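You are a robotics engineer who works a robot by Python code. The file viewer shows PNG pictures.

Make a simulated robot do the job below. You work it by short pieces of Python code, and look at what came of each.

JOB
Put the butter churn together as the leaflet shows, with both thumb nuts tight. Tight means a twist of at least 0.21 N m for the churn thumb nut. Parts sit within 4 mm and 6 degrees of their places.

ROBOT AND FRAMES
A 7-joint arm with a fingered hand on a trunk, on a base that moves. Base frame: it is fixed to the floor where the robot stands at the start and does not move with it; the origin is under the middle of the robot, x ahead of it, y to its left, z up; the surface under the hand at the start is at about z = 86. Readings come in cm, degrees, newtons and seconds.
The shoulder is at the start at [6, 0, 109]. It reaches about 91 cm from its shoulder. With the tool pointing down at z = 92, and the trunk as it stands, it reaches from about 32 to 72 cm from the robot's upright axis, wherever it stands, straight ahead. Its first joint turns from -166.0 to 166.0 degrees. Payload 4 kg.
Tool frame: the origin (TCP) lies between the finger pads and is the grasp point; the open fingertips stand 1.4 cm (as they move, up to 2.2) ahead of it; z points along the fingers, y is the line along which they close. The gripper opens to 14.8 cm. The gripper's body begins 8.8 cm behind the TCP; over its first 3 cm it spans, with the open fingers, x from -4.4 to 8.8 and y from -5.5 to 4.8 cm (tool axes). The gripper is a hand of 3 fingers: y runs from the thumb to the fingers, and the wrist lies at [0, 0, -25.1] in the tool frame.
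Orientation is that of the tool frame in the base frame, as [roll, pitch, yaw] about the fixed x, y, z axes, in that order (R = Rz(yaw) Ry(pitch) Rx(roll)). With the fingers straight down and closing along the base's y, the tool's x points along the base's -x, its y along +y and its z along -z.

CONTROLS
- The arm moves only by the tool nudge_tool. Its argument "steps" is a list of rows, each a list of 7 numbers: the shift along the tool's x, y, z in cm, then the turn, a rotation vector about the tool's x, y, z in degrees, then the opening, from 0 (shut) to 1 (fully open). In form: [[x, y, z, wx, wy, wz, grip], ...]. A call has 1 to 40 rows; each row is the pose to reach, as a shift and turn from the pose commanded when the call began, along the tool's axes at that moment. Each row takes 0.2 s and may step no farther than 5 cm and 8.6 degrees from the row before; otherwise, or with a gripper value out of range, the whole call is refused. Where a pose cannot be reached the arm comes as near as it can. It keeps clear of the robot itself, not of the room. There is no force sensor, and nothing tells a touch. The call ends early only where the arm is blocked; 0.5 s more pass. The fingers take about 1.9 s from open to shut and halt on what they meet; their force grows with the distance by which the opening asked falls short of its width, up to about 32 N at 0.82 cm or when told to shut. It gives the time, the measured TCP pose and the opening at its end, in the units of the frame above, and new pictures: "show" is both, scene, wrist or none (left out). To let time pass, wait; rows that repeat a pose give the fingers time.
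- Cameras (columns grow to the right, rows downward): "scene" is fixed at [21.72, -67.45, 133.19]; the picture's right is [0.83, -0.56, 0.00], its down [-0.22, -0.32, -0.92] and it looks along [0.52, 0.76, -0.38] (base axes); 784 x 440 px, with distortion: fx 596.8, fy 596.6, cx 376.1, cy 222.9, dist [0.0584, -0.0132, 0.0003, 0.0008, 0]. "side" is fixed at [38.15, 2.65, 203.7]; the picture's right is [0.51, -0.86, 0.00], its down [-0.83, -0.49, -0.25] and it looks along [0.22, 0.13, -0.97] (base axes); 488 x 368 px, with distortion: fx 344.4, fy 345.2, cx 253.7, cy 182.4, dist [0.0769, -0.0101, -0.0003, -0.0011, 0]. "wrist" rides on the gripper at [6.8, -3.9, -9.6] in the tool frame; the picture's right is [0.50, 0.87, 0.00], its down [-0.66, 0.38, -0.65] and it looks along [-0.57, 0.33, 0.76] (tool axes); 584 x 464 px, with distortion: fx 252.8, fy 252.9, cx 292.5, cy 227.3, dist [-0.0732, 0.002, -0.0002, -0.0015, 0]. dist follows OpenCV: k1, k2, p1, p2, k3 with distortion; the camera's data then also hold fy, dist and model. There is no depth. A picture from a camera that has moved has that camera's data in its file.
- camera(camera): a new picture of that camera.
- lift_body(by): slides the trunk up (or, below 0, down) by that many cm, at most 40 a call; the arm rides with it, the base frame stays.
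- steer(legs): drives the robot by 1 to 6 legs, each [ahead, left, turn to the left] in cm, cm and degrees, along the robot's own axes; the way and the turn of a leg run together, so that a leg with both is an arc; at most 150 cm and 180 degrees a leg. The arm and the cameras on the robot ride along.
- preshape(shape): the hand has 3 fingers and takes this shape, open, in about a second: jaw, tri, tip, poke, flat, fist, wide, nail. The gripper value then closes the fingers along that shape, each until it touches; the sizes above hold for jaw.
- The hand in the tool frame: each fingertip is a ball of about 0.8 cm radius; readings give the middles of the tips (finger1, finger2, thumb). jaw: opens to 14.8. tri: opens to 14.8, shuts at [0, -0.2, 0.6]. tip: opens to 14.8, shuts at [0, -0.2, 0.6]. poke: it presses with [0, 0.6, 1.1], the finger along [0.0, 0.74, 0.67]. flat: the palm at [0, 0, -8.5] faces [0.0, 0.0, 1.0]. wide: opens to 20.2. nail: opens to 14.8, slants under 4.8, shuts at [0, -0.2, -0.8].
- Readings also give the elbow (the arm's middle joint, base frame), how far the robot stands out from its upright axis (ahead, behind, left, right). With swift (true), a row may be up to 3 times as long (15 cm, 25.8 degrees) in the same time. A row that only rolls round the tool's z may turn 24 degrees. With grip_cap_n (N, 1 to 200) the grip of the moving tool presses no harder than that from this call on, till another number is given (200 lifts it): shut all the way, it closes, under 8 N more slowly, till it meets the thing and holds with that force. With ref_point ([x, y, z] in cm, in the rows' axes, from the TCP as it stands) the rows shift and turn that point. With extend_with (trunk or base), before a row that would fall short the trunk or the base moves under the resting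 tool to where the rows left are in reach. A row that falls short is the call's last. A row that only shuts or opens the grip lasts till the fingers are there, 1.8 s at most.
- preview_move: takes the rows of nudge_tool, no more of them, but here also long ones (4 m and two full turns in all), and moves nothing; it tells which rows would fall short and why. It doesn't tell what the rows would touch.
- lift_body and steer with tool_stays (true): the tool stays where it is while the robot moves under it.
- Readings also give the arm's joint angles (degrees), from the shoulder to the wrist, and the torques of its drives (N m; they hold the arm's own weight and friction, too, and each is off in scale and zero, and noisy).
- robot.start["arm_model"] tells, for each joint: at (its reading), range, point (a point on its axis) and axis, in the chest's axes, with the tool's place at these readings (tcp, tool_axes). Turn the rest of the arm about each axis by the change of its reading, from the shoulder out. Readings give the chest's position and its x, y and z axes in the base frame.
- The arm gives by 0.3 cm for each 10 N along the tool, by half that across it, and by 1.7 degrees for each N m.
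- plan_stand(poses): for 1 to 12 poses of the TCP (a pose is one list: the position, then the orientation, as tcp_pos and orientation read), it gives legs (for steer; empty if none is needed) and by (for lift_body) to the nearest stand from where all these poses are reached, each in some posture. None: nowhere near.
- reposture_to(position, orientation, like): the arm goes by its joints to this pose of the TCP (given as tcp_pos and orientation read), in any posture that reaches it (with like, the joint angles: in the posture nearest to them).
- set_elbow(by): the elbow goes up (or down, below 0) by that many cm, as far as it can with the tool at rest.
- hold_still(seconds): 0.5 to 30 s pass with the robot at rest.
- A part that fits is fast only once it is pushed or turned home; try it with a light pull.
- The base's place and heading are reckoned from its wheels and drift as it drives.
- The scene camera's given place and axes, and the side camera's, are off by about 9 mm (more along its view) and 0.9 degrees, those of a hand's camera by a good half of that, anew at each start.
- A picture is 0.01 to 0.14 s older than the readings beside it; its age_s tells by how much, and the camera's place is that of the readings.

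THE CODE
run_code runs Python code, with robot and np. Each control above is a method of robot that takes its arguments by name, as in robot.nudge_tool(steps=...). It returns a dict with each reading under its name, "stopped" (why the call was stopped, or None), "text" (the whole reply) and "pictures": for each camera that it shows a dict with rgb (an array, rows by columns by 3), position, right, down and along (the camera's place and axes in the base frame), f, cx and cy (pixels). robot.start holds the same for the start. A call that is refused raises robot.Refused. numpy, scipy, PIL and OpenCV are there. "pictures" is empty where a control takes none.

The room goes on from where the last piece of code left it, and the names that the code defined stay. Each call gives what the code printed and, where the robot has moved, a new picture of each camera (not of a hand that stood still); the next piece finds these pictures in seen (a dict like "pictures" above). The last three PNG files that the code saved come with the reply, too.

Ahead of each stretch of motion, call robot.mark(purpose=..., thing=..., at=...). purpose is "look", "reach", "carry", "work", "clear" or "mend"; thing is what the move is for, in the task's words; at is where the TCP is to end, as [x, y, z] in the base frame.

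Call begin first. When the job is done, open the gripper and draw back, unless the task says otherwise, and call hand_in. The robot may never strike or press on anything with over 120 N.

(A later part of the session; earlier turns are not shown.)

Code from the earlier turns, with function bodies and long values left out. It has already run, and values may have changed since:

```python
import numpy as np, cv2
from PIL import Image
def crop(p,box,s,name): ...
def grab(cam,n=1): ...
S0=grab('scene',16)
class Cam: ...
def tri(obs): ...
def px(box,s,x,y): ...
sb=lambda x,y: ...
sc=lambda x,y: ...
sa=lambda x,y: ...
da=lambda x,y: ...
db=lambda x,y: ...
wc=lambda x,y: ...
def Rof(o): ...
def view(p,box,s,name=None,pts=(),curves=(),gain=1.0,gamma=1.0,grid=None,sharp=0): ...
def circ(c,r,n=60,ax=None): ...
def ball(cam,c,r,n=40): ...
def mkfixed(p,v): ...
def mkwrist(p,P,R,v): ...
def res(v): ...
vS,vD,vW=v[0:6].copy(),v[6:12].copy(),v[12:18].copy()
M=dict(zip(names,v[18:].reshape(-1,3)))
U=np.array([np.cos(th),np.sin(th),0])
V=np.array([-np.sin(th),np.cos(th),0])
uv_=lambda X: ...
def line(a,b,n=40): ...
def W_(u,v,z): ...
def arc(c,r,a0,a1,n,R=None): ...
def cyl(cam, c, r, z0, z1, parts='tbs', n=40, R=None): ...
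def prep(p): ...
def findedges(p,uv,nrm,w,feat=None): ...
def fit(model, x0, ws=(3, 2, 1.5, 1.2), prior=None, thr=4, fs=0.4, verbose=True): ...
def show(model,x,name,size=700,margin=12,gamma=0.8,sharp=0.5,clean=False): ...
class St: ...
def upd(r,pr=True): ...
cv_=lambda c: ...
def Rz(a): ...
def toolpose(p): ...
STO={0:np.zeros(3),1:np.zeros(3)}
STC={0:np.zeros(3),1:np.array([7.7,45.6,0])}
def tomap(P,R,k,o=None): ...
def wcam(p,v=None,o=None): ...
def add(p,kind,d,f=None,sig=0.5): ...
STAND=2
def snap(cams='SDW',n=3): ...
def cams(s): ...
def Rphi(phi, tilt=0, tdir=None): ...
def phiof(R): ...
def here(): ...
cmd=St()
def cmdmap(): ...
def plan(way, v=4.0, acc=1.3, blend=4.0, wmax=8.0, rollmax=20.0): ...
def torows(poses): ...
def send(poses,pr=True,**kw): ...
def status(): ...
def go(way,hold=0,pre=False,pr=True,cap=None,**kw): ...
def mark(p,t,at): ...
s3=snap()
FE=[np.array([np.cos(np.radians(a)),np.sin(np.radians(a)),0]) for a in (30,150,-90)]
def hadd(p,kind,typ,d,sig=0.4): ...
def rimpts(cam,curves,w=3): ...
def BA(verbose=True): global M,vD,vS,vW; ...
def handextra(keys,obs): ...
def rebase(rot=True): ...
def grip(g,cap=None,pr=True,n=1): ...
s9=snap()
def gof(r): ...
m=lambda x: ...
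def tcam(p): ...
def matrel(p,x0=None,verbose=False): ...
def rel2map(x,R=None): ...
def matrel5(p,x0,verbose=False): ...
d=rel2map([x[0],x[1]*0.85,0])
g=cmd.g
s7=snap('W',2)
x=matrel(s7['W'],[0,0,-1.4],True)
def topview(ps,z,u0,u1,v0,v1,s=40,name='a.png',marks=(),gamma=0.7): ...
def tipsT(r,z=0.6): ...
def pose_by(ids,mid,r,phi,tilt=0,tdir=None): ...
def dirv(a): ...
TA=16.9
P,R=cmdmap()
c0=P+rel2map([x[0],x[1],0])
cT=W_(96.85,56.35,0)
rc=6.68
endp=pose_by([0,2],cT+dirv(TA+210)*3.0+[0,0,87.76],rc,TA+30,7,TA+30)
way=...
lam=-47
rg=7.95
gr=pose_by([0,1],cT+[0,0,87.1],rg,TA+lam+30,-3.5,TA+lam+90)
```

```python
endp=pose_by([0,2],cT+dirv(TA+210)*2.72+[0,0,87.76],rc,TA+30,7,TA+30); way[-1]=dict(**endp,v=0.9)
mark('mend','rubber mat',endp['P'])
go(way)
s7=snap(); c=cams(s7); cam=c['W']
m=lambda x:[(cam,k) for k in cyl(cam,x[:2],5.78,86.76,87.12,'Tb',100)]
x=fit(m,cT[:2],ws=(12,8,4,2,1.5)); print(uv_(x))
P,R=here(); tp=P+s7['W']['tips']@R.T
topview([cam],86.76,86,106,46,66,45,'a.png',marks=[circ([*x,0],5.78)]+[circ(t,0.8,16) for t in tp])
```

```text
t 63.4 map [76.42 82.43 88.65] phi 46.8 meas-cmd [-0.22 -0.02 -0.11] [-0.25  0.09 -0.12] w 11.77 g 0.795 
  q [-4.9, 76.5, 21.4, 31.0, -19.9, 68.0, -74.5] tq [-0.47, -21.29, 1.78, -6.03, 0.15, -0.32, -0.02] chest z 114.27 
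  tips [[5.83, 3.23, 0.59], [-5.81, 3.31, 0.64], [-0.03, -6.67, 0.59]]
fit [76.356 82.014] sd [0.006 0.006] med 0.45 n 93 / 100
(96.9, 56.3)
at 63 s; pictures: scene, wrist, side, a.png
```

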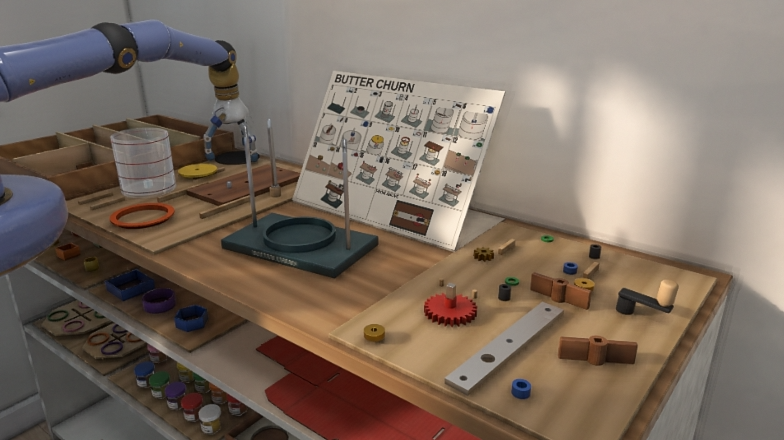

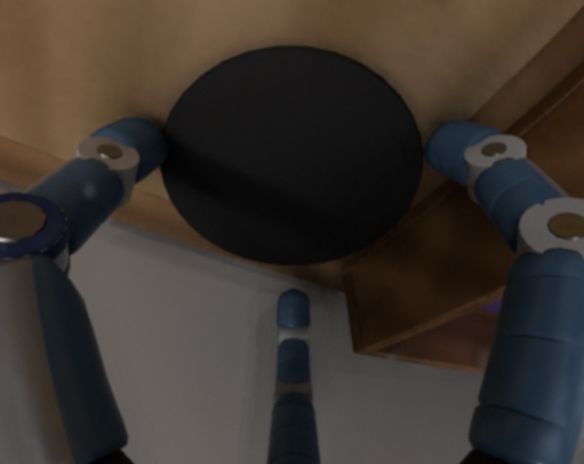

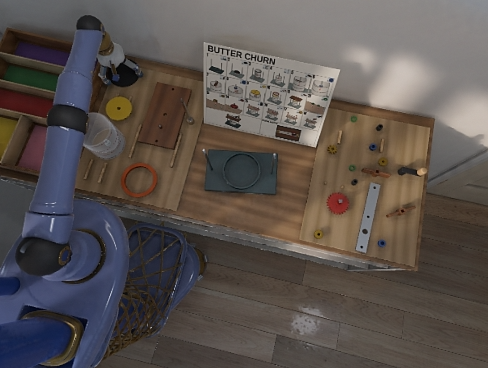

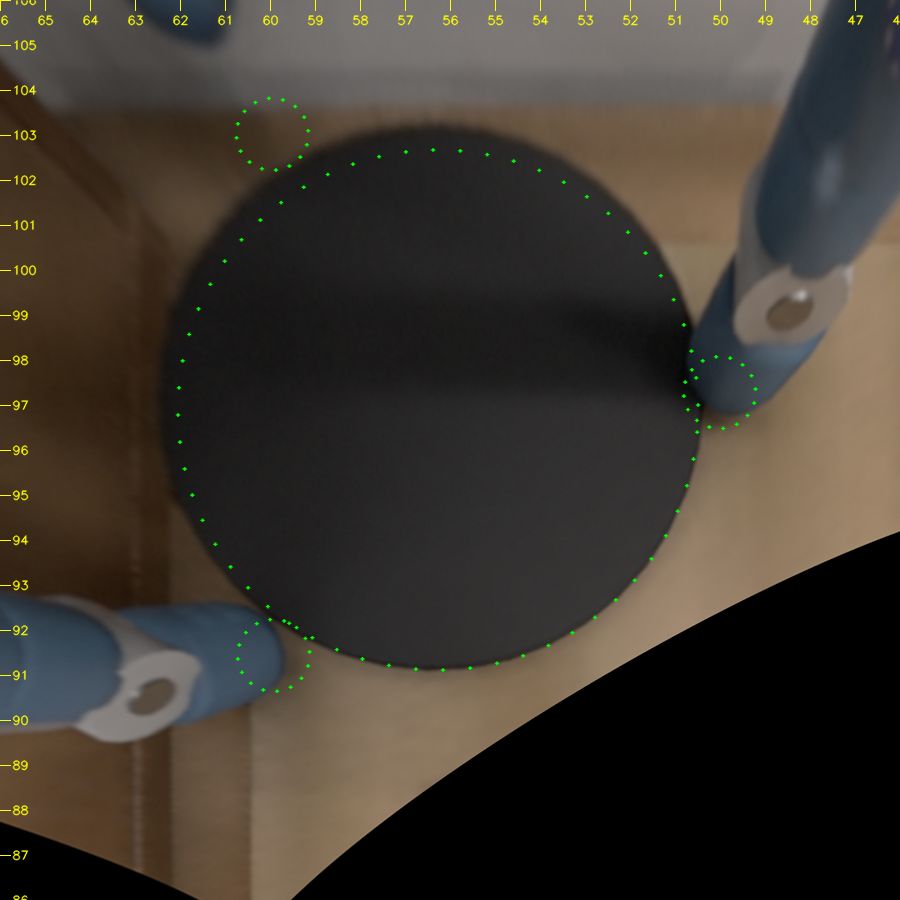

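```python
cM=np.array([*x,0])
gr=pose_by([0,1],cM+[0,0,88.5],rg,TA+lam+30,-3.5,TA+lam+90)
mark('mend','rubber mat',gr['P'])
P,R=cmdmap()
go([dict(P=P+[0,0,1.1]-dirv(TA+45)*0.3,v=0.8,b=0.4),dict(**gr,g=gof(rg))],hold=1)
s7=snap(); c=cams(s7); cam=c['W']
x=fit(m,cM[:2],ws=(8,4,2,1.5)); print(uv_(x))
P,R=here(); tp=P+s7['W']['tips']@R.T; print([(uv_(t),round(t[2],2)) for t in tp], [round(np.linalg.norm(t[:2]-x),2) for t in tp], 'mid-centre',(tp[0]+tp[1])[:2]/2-x)
topview([cam],86.76,86,106,46,66,45,'a.png',marks=[circ([*x,0],5.78)]+[circ(t,0.8,16) for t in tp])
```

```text
t 66.1 map [74.3  78.54 89.28] phi -0.2 meas-cmd [-0.08 -0.07 -0.06] [-0.04  0.14 -0.09] w 14.3 g 0.966 
  q [-7.0, 77.6, 13.0, 26.1, -14.8, 80.1, -29.9] tq [-0.31, -21.07, 0.98, -6.72, -0.02, 0.12, -0.06] chest z 114.27 
  tips [[6.96, 3.99, 0.65], [-6.94, 3.97, 0.62], [-0.02, -8.05, 0.6]]
fit [76.347 81.919] sd [0.004 0.007] med 0.21 n 95 / 100
(96.9, 56.2)
[((92.1, 61.4), np.float64(88.37)), ((101.5, 51.2), np.float64(88.39)), ((88.0, 48.1), np.float64(89.18))] [np.float64(7.06), np.float64(6.84), np.float64(11.99)] mid-centre [-0.089  0.067]
at 66 s; pictures: scene, wrist, side, a.png
```

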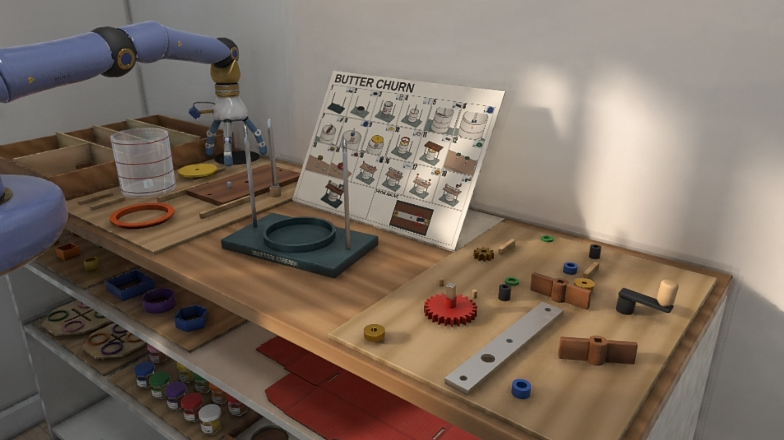

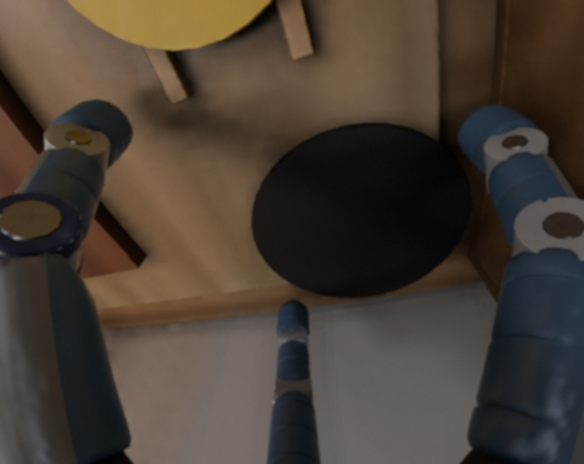

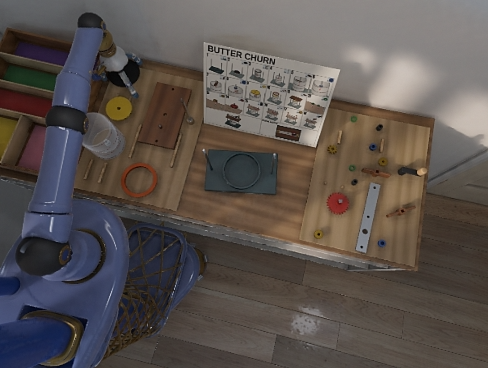

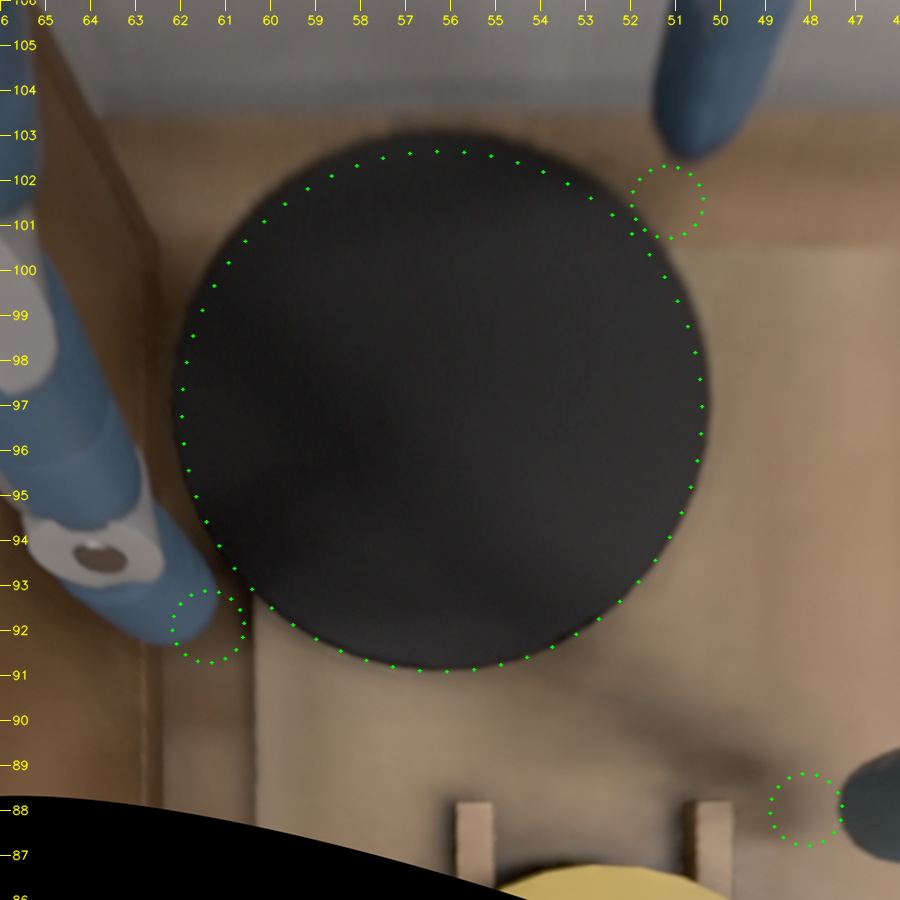

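```python
P,R=cmdmap(); d=0.17*dirv(60)-0.03*dirv(-30)
mark('mend','rubber mat',P+d+[0,0,-1.2])
go([dict(P=P+d+[0,0,-1.2],v=0.5)],hold=1)
grip(gof(7.1),15,n=4)
s7=snap('W'); c=cams(s7); cam=c['W']
x=fit(m,x,ws=(8,4,2,1.5)); print(uv_(x))
P,R=here(); tp=P+s7['W']['tips']@R.T; print([(uv_(t),round(t[2],2)) for t in tp], [round(np.linalg.norm(t[:2]-x),2) for t in tp], 'mid-centre',(tp[0]+tp[1])[:2]/2-x)
```

```text
t 66.9 map [74.32 78.71 88.17] phi -0.2 meas-cmd [-0.12 -0.06  0.03] [-0.04  0.14 -0.09] w 14.3 g 0.966 
  q [-7.3, 79.5, 12.9, 24.2, -14.8, 80.0, -30.1] tq [-0.12, -21.76, 0.65, -6.3, -0.06, -0.03, -0.02] chest z 114.27 
  tips [[6.96, 3.99, 0.65], [-6.94, 3.97, 0.62], [-0.02, -8.05, 0.6]]
t 72.7 map [74.42 78.86 88.23] phi -0.2 meas-cmd [-0.03  0.09  0.09] [ 0.22 -0.01 -0.09] w 13.2 g 0.851 
  q [-7.2, 79.5, 13.0, 23.9, -14.8, 80.0, -30.2] tq [0.33, -18.93, 0.3, -5.17, -0.29, 0.45, -0.01] chest z 114.27 
  tips [[6.32, 3.54, 0.58], [-6.29, 3.56, 0.68], [-0.04, -6.87, 0.83]]
fit [76.248 81.879] sd [0.004 0.006] med 0.22 n 90 / 100
(96.8, 56.2)
[((92.5, 60.8), np.float64(87.44)), ((101.1, 51.6), np.float64(87.33)), ((89.2, 49.0), np.float64(87.78))] [np.float64(6.3), np.float64(6.31), np.float64(10.42)] mid-centre [ 0.005 -0.004]
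at 74 s; pictures: scene, wrist, side
```

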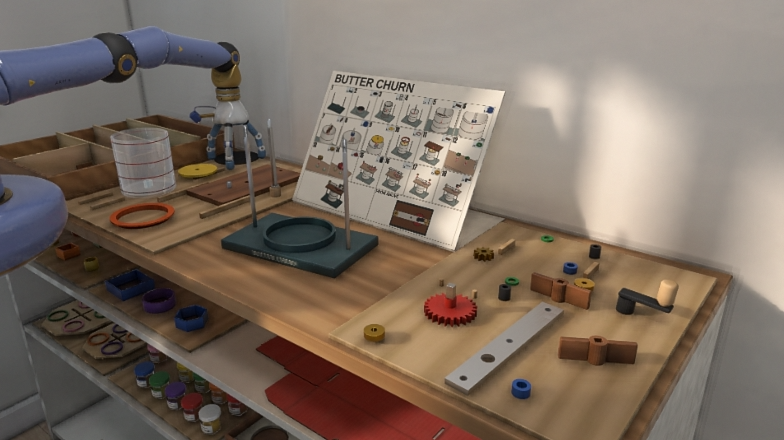

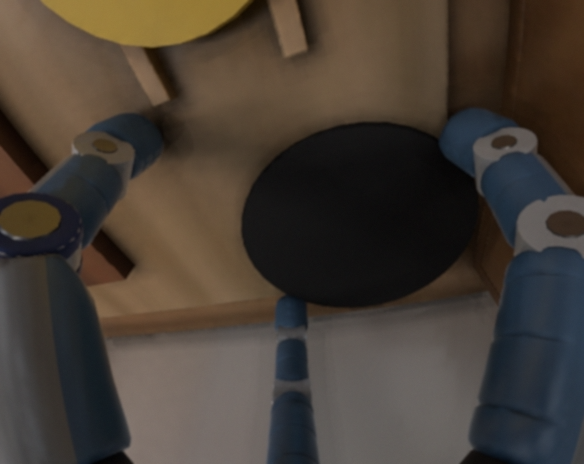

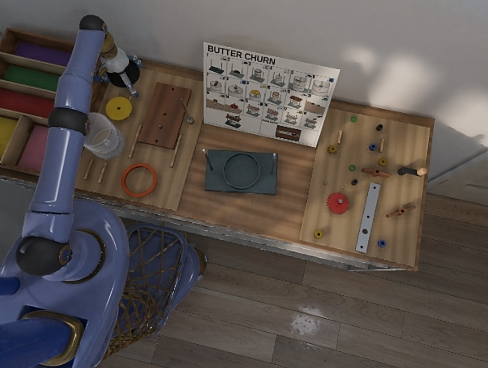

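```python
P,R=cmdmap(); mark('carry','rubber mat',P+[0,0,1.5])
go([dict(P=P+[0,0,1.5]-dirv(55)*0.2,v=0.4)])
s7=snap('SW',2); c=cams(s7); cam=c['W']
view(s7['S'],(190,115,280,185),12,'b.png',gamma=0.7,grid=10)
view(s7['W'],(200,80,540,340),4,'a.png',gamma=0.5,grid=20,sharp=0.5)
```

```text
t 75.1 map [74.35 78.65 89.51] phi -0.2 meas-cmd [ 0.03  0.04 -0.13] [-0.04  0.14 -0.09] w 12.05 g 0.851 
  q [-7.0, 77.2, 13.0, 26.4, -14.7, 80.2, -29.9] tq [-0.51, -20.8, 0.81, -6.76, -0.03, 0.14, -0.03] chest z 114.27 
  tips [[5.99, 3.54, 0.51], [-6.03, 3.52, 0.51], [0.01, -7.09, 0.63]]
at 75 s; pictures: scene, wrist, side, b.png, a.png
```

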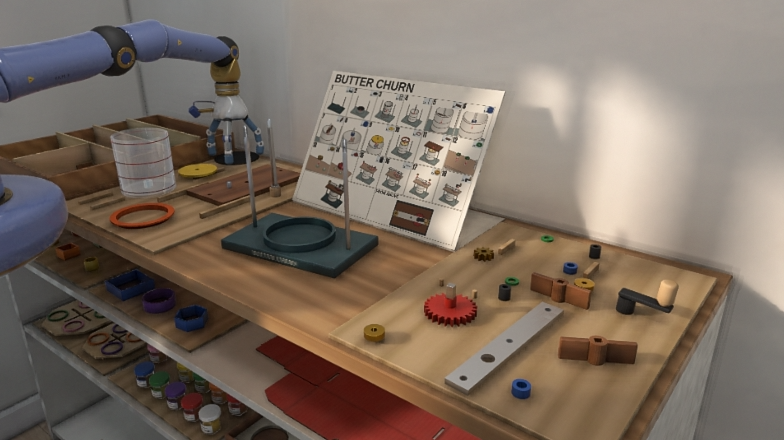

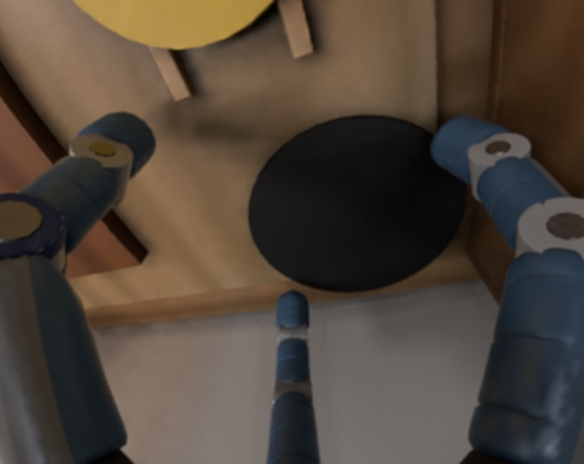

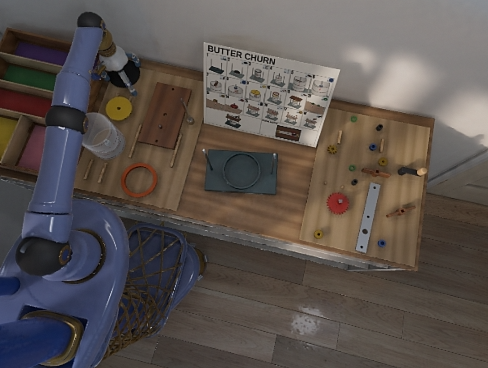

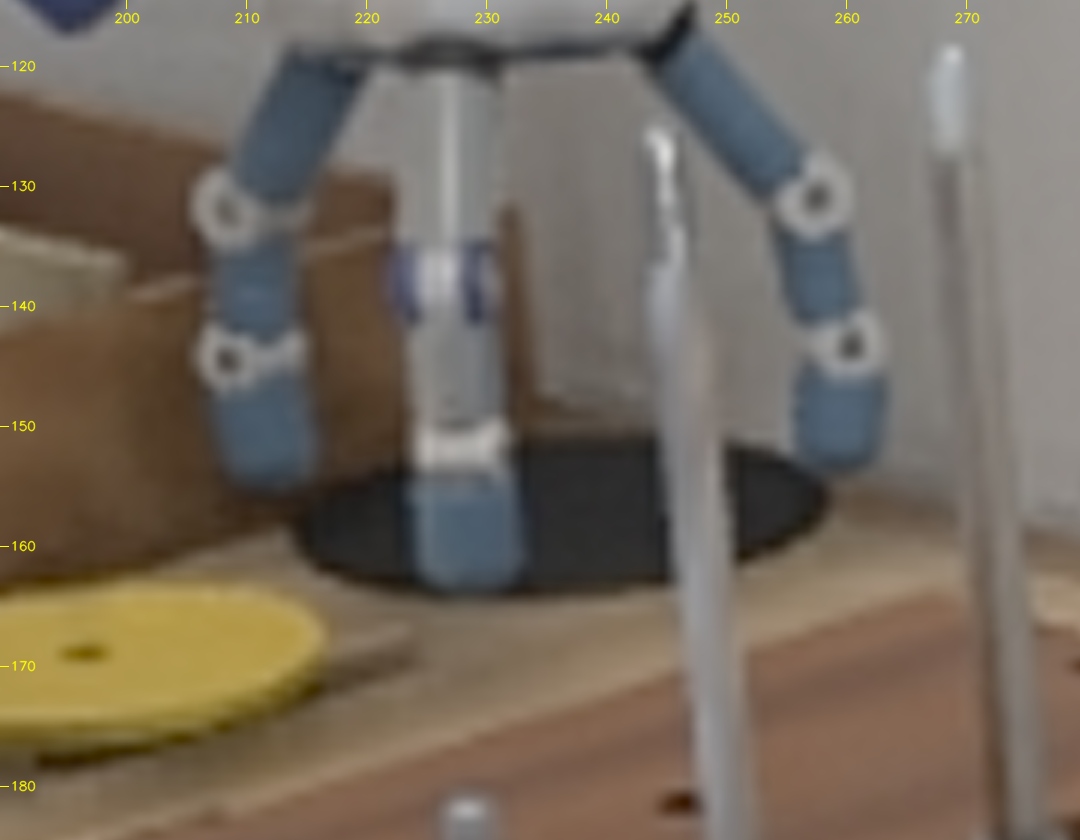

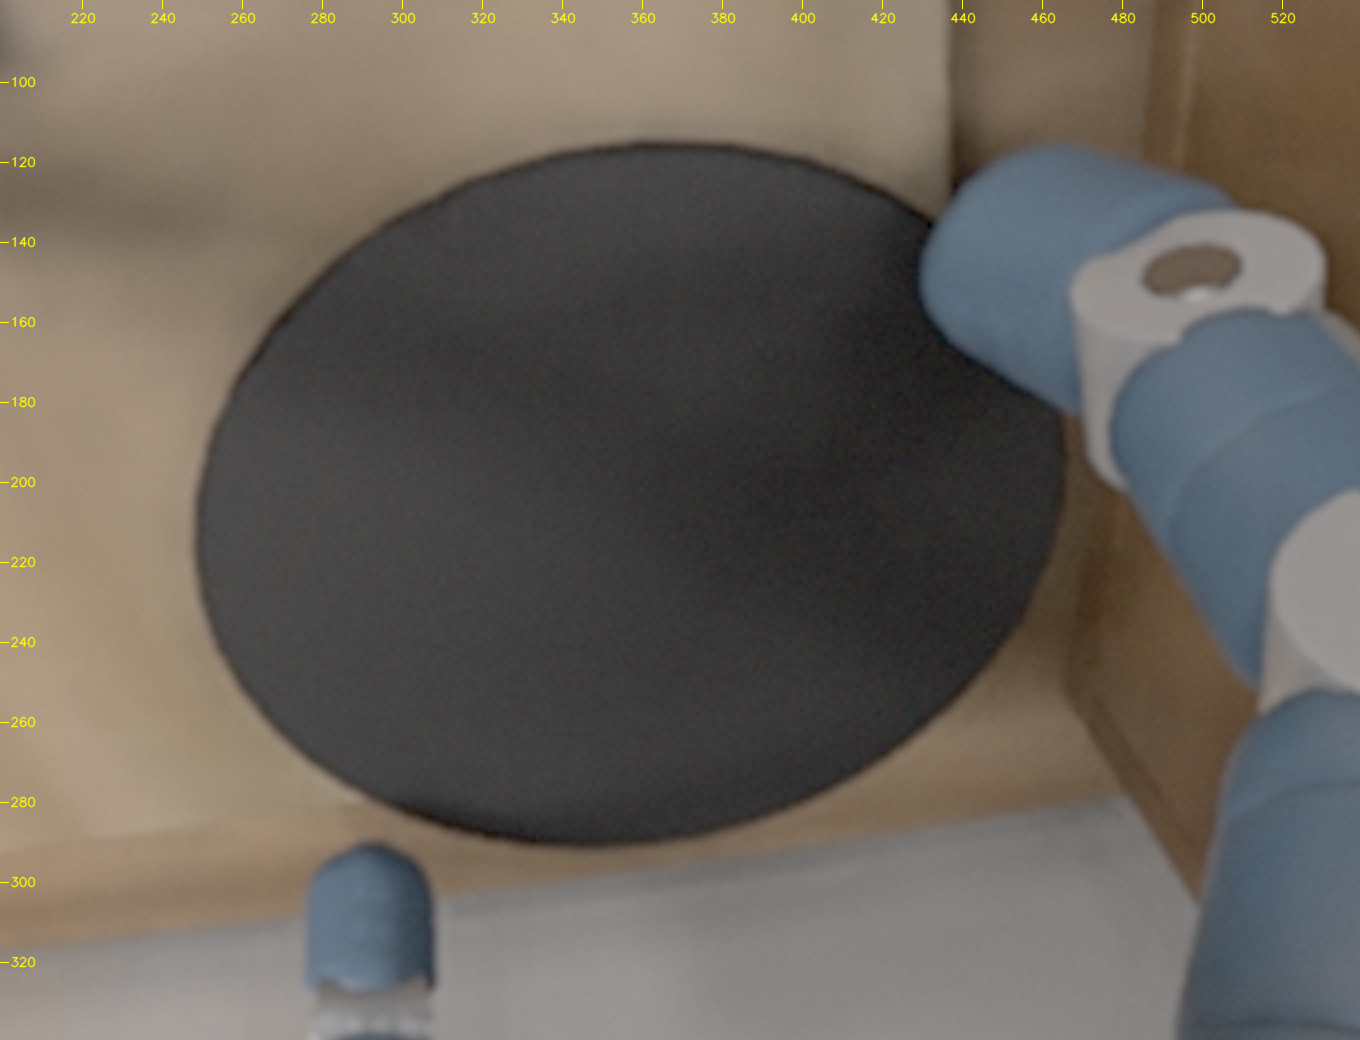

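```python
x=fit(m,x,ws=(8,4,2,1.5)); print(uv_(x))
sD=snap('D',3); c=cams(sD)
cv_=lambda c:[(c.proj(line(W_(u,20,z),W_(u,70,z),80)),i) for i,(u,z) in enumerate([(49.3,86.0),(49.3,90),(47.3,90),(51.3,0)])]
view(sD['D'],(60,180,220,270),9,'a.png',curves=cv_(c['D']),gamma=0.6,grid=10)
cS=mkfixed(S0,vS); b=M['boardR_FL']
view(S0,(320,325,380,365),20,'b.png',curves=[(cS.proj(line(b+[0,0,-dz],b+[0,0,-dz]-V*8,10)),i) for i,dz in enumerate((0,0.6,0.8))],gamma=0.8,sharp=1)
```

```text
fit [76.112 81.721] sd [0.004 0.006] med 0.2 n 94 / 100
(96.6, 56.1)
at 75 s; pictures: a.png, b.png
```

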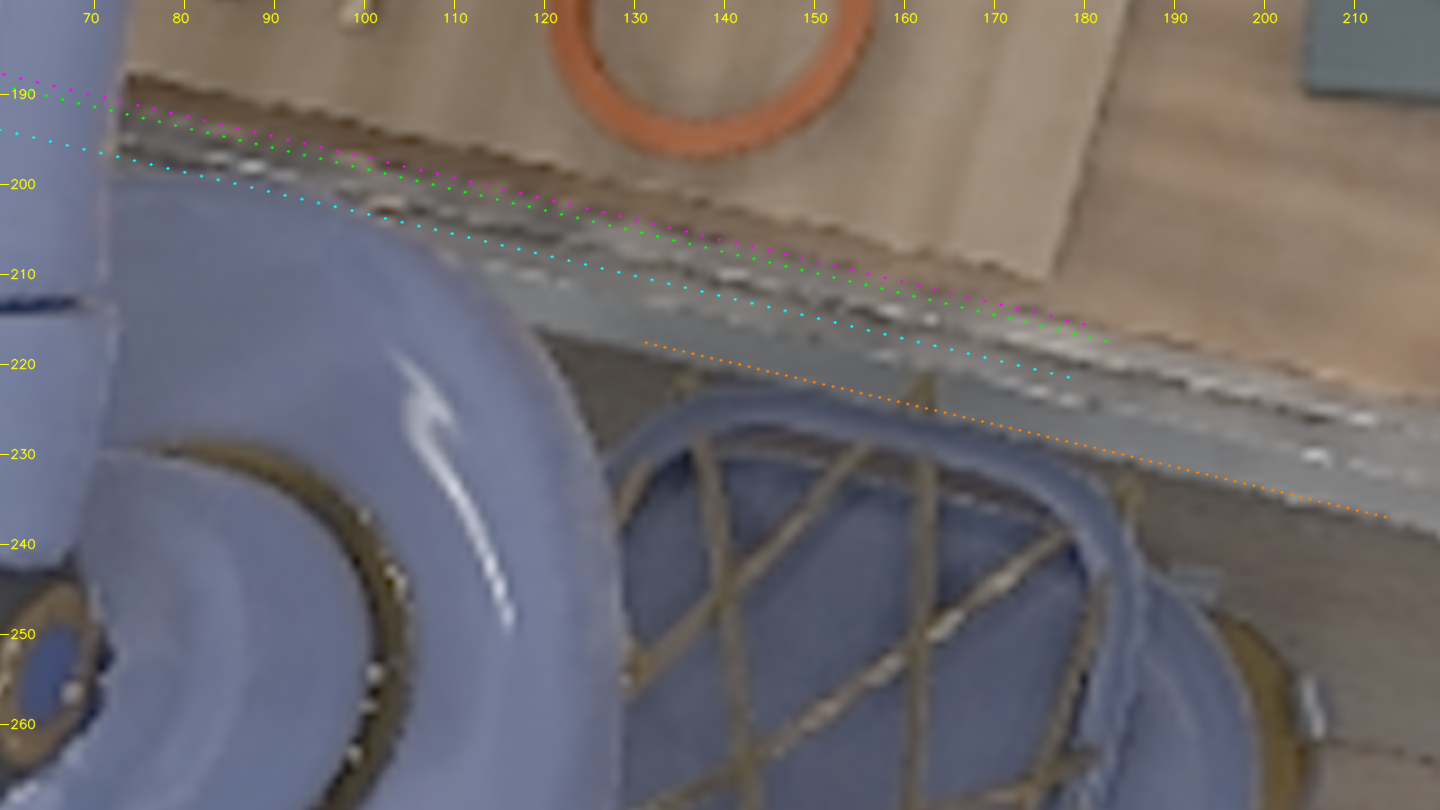

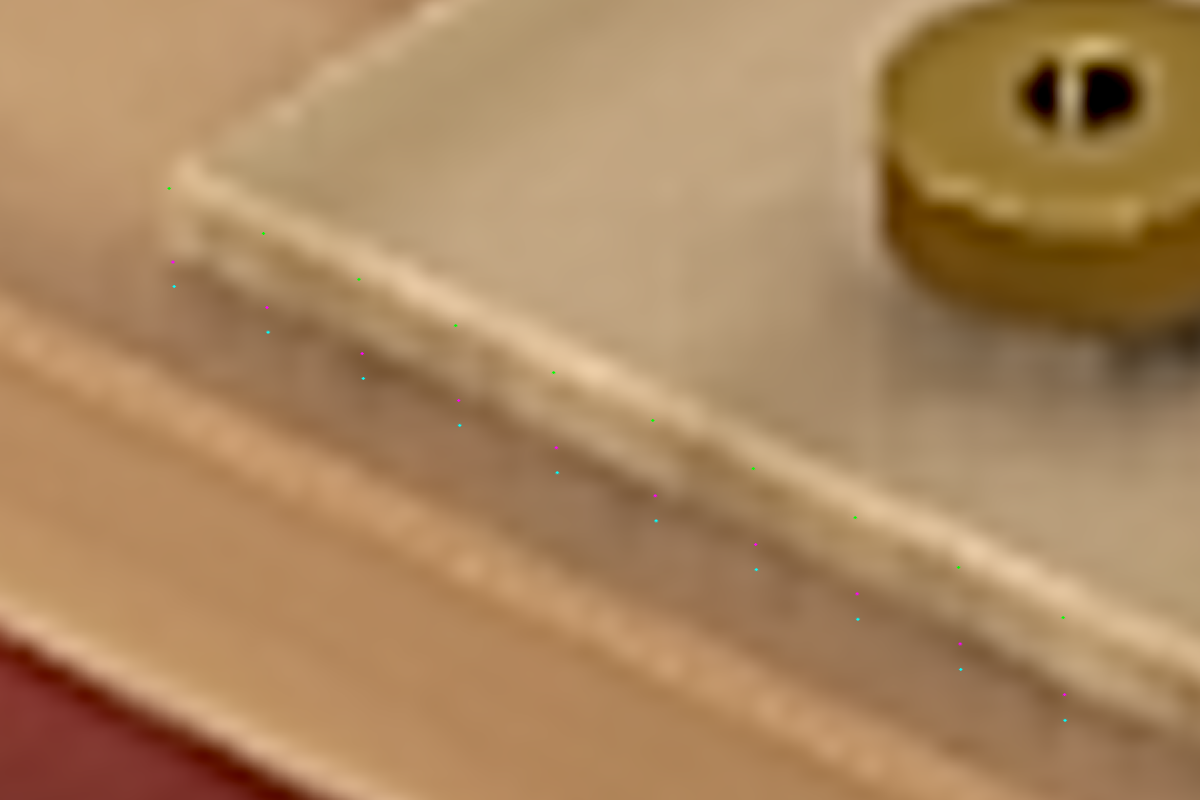

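```python
def newstand(r):
    global STAND
    old=STAND; STAND+=1; STC[STAND]=np.array([*r['chest position'][:2],0])
    Q,_=tomap(STC[STAND],np.eye(3),old); STO[STAND]=np.array([*(Q-STC[STAND])[:2],STO[old][2]])
mark('mend','rubber mat',here()[0])
Pb,Rb=here()
r=upd(robot.steer(legs=[[0.6,11,0]],tool_stays=True)); newstand(r)
s7=snap('SW',2); rebase(); c=cams(s7); cam=c['W']; print(Pb,here()[0])
x2=fit(m,x,ws=(10,8,4,2,1.5)); print(uv_(x2),x2-x)
topview([cam],86.76,86,106,46,66,45,'a.png',marks=[line(W_(100.52,46,0),W_(100.52,60.38,0)),line(W_(86,60.38,0),W_(100.52,60.38,0))])
```

```text
t 78.0 tcp [74.51, 80.01, 89.61] [-176.4, -0.1, 150.1] w 12.33 stop None 
  q [4.0, 70.0, 12.4, 41.2, -14.7, 72.5, -37.7] tq [-0.64, -20.39, 1.2, -6.73, -0.01, 0.12, -0.06] base [8.19, 60.68, 17.0] chest [8.13, 60.53, 114.45]
[74.295 78.6   89.536] [74.203 78.767 89.601]
fit [76.062 81.93 ] sd [0.005 0.007] med 0.27 n 92 / 100
(96.6, 56.3) [-0.05   0.209]
at 78 s; pictures: scene, wrist, side, a.png
```

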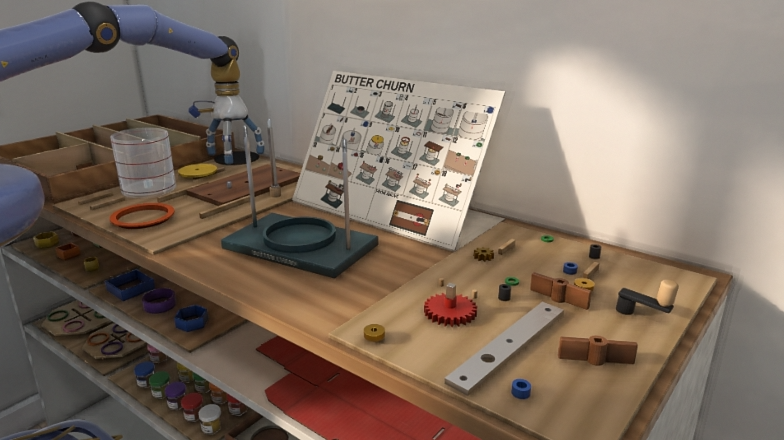

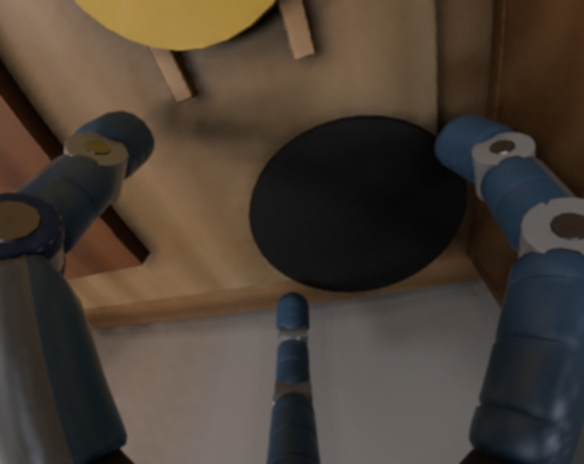

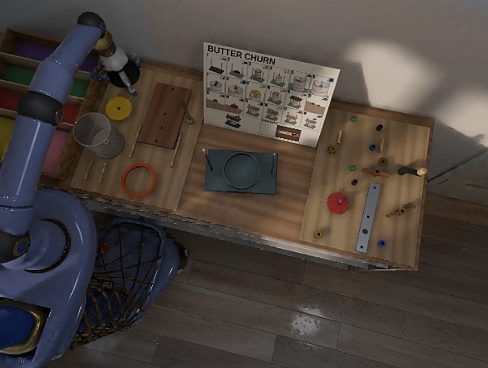

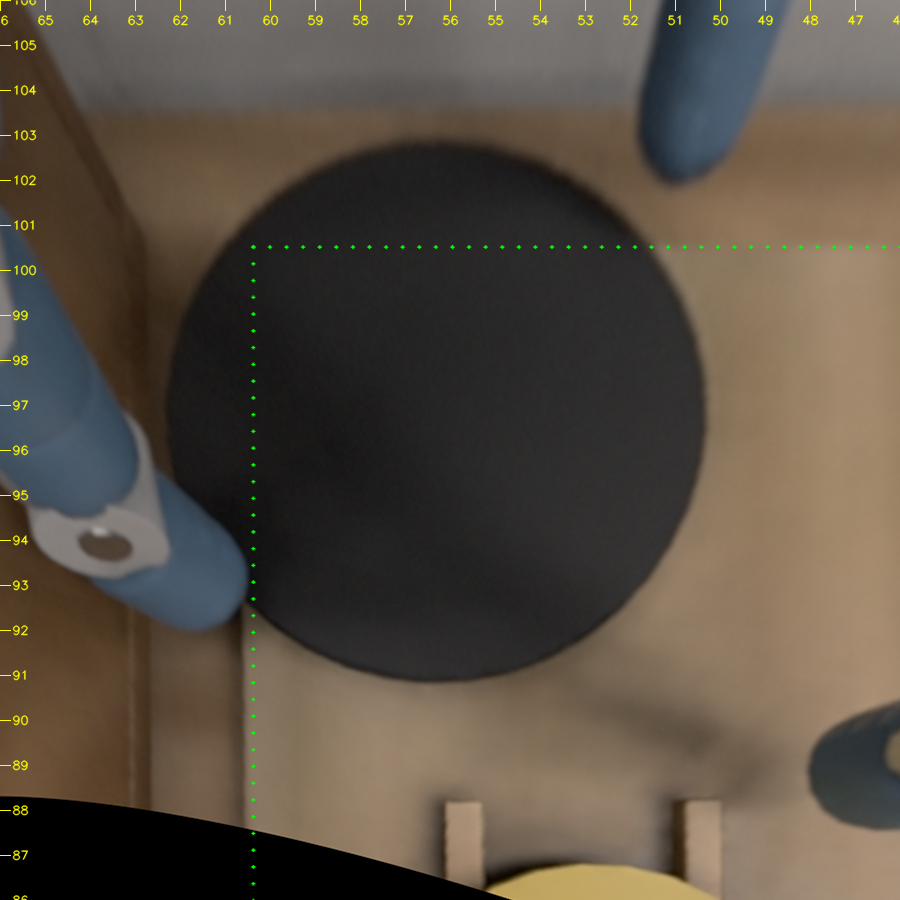

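```python
STO[STAND][:2]-=(x2-x)
lam=-53; nrm=dirv(TA+lam+90); cM=np.array([*x,0]); cT=W_(97.9,56.35,0); rp=6.6
pz=lambda mid,z,r,t:pose_by([0,1],mid+[0,0,z],r,TA+lam+30,-t,TA+lam+90)
mark('mend','rubber mat',pz(cT,88.5,7.95,4.3)['P'])
way=[dict(**pz(cM-nrm*3.3,88.6,rp,4.3),g=gof(rp),b=0.3),dict(**pz(cM-nrm*3.3,87.76,rp,4.3),v=0.5,b=0.1),dict(**pz(cT-nrm*2.62,87.76,rp,4.3),v=0.6,b=0),
     dict(**pz(cT-nrm*2.8,88.5,rp,4.3),v=0.6,b=0.2),dict(**pz(cT+nrm*0.15,88.5,7.9,4.3),g=gof(7.9))]
go(way,pre=True)
go(way,hold=1)
s7=snap('W',2); c=cams(s7); cam=c['W']
x=fit(m,cT[:2],ws=(10,8,4,2,1.5)); print(uv_(x))
P,R=here(); tp=P+s7['W']['tips']@R.T; print([(uv_(t),round(t[2],2)) for t in tp], [round(np.linalg.norm(t[:2]-x),2) for t in tp], 'mid-centre',(tp[0]+tp[1])[:2]/2-x)
topview([cam],86.76,86,106,46,66,45,'a.png',marks=[line(W_(100.52,46,0),W_(100.52,60.38,0)),line(W_(86,60.38,0),W_(100.52,60.38,0)),circ([*x,0],5.78)]+[circ(t,0.8,16) for t in tp])
```

```text
13 every row is in reach
fingertips at the last pose, as now bent (base frame): [[72.3, 87.2, 88.6], [82.2, 80.1, 88.6], [71.1, 75.1, 89.4]]
t 81.2 map [75.04 79.46 89.34] phi -5.9 meas-cmd [-0.05  0.11 -0.05] [ 0.22 -0.04  0.21] w 14.16 g 0.959 
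  q [2.1, 75.4, 11.2, 30.4, -13.5, 78.2, -33.1] tq [-0.16, -21.49, 0.83, -6.26, -0.04, -0.03, 0.0] chest z 114.45 
  tips [[6.86, 3.88, 0.61], [-6.78, 4.04, 0.59], [-0.03, -7.92, 0.62]]
fit [76.706 81.954] sd [0.004 0.006] med 0.23 n 90 / 100
(97.2, 56.1)
[((93.8, 61.8), np.float64(88.44)), ((102.2, 51.0), np.float64(88.44)), ((88.6, 49.2), np.float64(89.28))] [np.float64(6.63), np.float64(7.1), np.float64(11.04)] mid-centre [0.666 0.528]
at 81 s; pictures: scene, wrist, side, a.png
```

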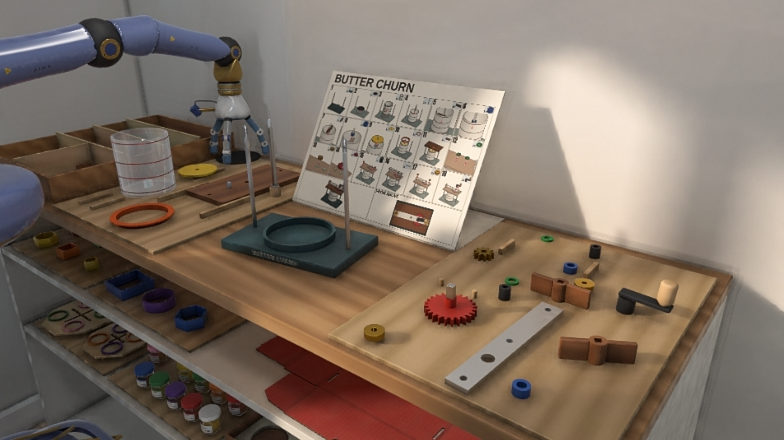

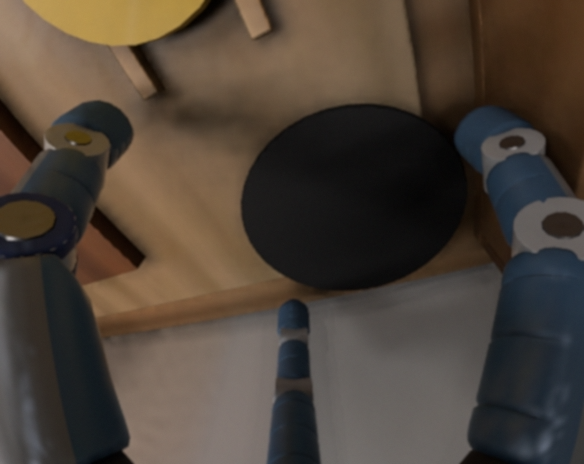

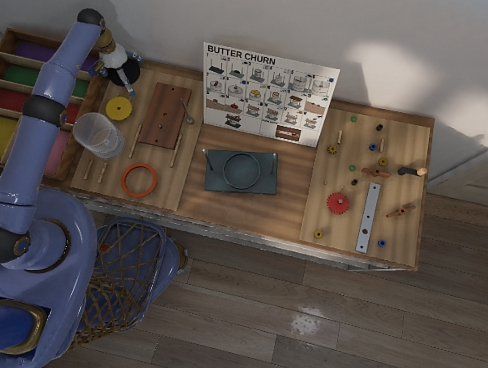

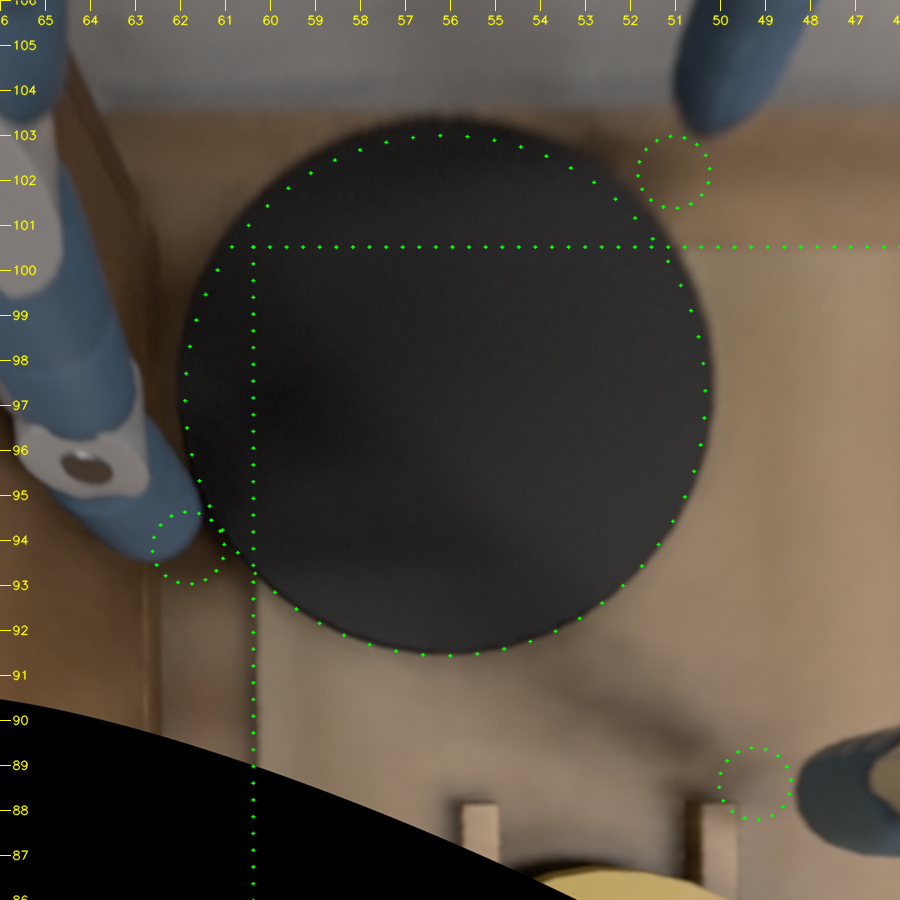

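```python
off=here()[0]-cmdmap()[0]; print(off)
lam=-51; nrm=dirv(TA+lam+90); cM=np.array([*x,0]); ro=7.72
mid=cM+nrm*0.82-off*[1,1,0]
for rr_ in (ro,7.25):
    g_=pz(mid,87.0,ro,5); print([(uv_(t),round(t[2],2),round(np.linalg.norm(t[:2]-x),2)) for t in g_['P']+tipsT(rr_)@g_['R'].T])
way=[dict(**pz(mid,88.45,ro,5),g=gof(ro),b=0,v=0.4),dict(**pz(mid,87.0,ro,5),v=0.45)]
go(way,pre=True)
mark('mend','rubber mat',way[-1]['P'])
go(way,hold=1)
s7=snap('W',2); c=cams(s7); cam=c['W']
x=fit(m,x,ws=(6,4,2,1.5)); print(uv_(x))
P,R=here(); tp=P+s7['W']['tips']@R.T; print([(uv_(t),round(t[2],2)) for t in tp], [round(np.linalg.norm(t[:2]-x),2) for t in tp], 'mid-centre',(tp[0]+tp[1])[:2]/2-x)
```

```text
[ 0.021 -0.051 -0.069]
[((93.6, 61.9), np.float64(87.0), np.float64(6.79)), ((102.1, 51.5), np.float64(87.0), np.float64(6.69)), ((88.9, 49.4), np.float64(88.01), np.float64(10.69))]
[((93.7, 61.4), np.float64(87.02), np.float64(6.35)), ((101.6, 51.7), np.float64(87.02), np.float64(6.26)), ((89.2, 49.7), np.float64(87.97), np.float64(10.22))]
6 every row is in reach
fingertips at the last pose, as now bent (base frame): [[71.7, 88.0, 87.0], [83.0, 80.5, 87.0], [70.8, 74.5, 88.0]]
t 82.8 map [75.12 79.51 87.88] phi -4.3 meas-cmd [ 0.1  -0.03 -0.05] [ 0.25 -0.17 -0.09] w 13.73 g 0.935 
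  q [1.4, 78.0, 11.0, 27.6, -14.0, 78.8, -34.7] tq [-0.44, -21.34, 0.94, -6.24, 0.07, -0.03, -0.06] chest z 114.45 
  tips [[6.71, 3.92, 0.54], [-6.76, 3.84, 0.57], [0.01, -7.66, 0.63]]
fit [76.631 81.845] sd [0.004 0.006] med 0.31 n 86 / 100
(97.1, 56.0)
[((93.6, 61.8), np.float64(87.13)), ((102.0, 51.3), np.float64(87.09)), ((88.9, 49.4), np.float64(88.0))] [np.float64(6.78), np.float64(6.81), np.float64(10.61)] mid-centre [0.523 0.729]
at 83 s; pictures: scene, wrist, side
```

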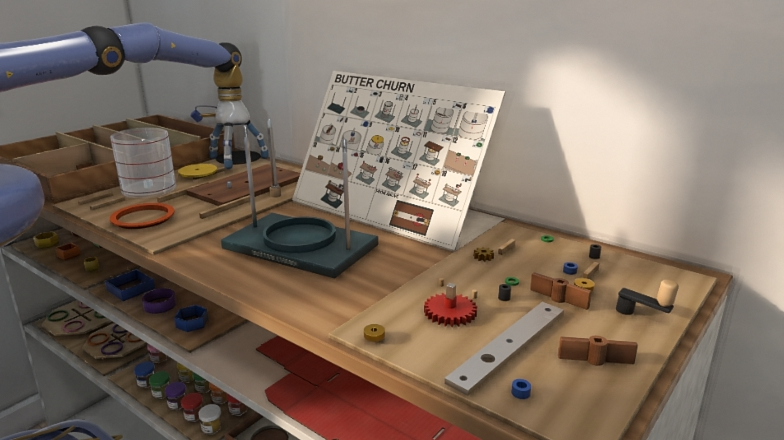

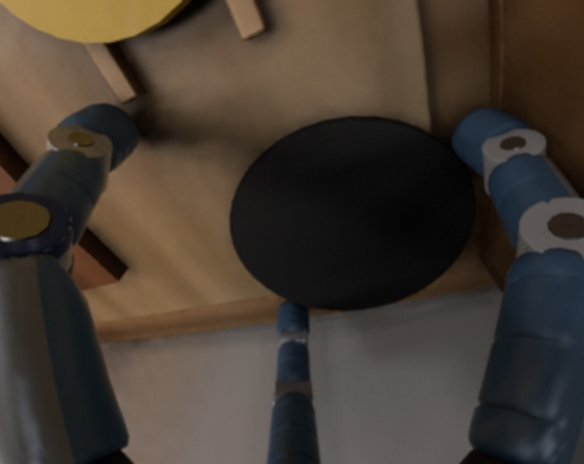

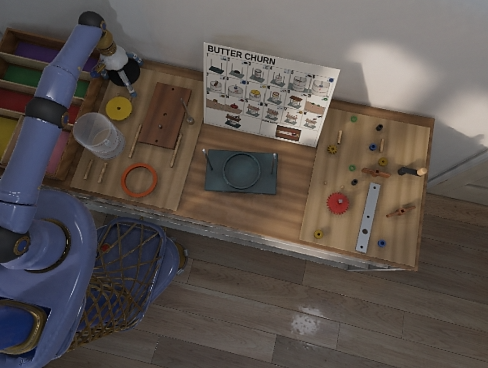

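```python
P,R=cmdmap()
send([(P-[0,0,0.15],R,cmd.g)],pr=True)
grip(gof(6.85),6,n=1)
s7=snap('W',2); c=cams(s7); cam=c['W']
x=fit(m,x,ws=(6,4,2,1.5)); print(uv_(x))
P,R=here(); tp=P+s7['W']['tips']@R.T; print([(uv_(t),round(t[2],2)) for t in tp], [round(np.linalg.norm(t[:2]-x),2) for t in tp], 'mid-centre',(tp[0]+tp[1])[:2]/2-x)
```

```text
t 83.2 map [75.05 79.41 87.84] phi -4.3 meas-cmd [ 0.03 -0.13  0.06] [ 0.25 -0.17 -0.09] w 13.73 g 0.935 
  q [1.4, 78.2, 11.0, 27.3, -14.0, 78.8, -34.7] tq [-0.58, -21.13, 0.89, -6.51, 0.04, 0.0, -0.04] chest z 114.45 
  tips [[6.71, 3.92, 0.54], [-6.76, 3.84, 0.57], [0.01, -7.66, 0.63]]
t 88.4 map [75.04 79.43 87.84] phi -4.3 meas-cmd [ 0.02 -0.11  0.06] [ 0.25 -0.17 -0.09] w 12.73 g 0.818 
  q [1.4, 78.2, 11.0, 27.3, -14.0, 78.8, -34.7] tq [-0.22, -21.04, 0.67, -6.54, -0.09, 0.14, -0.04] chest z 114.45 
  tips [[6.39, 3.34, 0.64], [-6.36, 3.26, 0.56], [0.05, -6.51, 0.71]]
fit [76.445 81.544] sd [0.003 0.007] med 0.32 n 94 / 100
(96.8, 55.8)
[((93.5, 61.3), np.float64(86.94)), ((101.4, 51.3), np.float64(87.01)), ((89.8, 50.2), np.float64(87.66))] [np.float64(6.47), np.float64(6.38), np.float64(9.0)] mid-centre [0.412 0.675]
at 89 s; pictures: scene, wrist, side
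```

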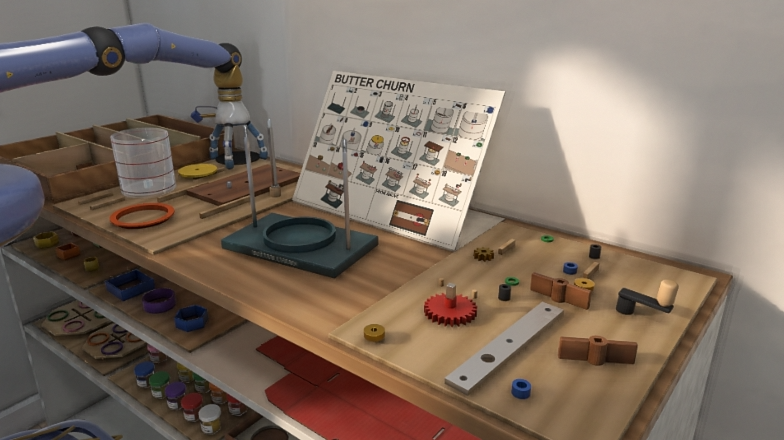

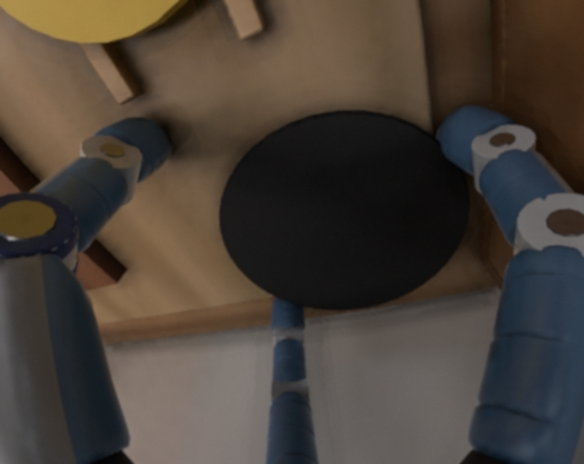

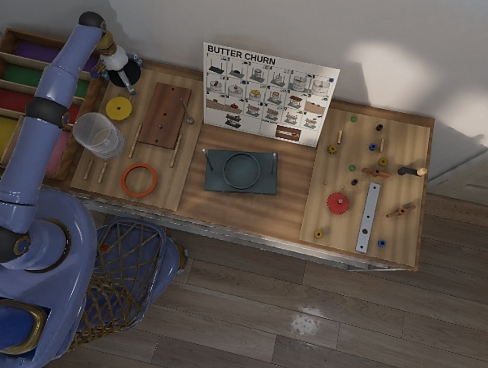

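```python
P,R=cmdmap(); mark('carry','rubber mat',P+[0,0,2.5])
go([dict(P=P+[0,0,2.5]-dirv(55)*0.3,v=0.7)])
s7=snap('SW',1); c=cams(s7); cam=c['W']
view(s7['S'],(190,110,280,180),12,'b.png',gamma=0.7,grid=10)
```

```text
t 90.5 map [74.91 79.18 90.23] phi -4.3 meas-cmd [ 0.06 -0.12 -0.05] [ 0.19 -0.25 -0.09] w 12.73 g 0.818 
  q [1.9, 74.6, 11.0, 30.5, -13.8, 79.3, -34.6] tq [-0.19, -20.82, 0.84, -7.05, -0.02, 0.14, -0.06] chest z 114.45 
  tips [[6.41, 3.33, 0.68], [-6.36, 3.26, 0.56], [0.05, -6.51, 0.71]]
at 91 s; pictures: scene, wrist, side, b.png
```

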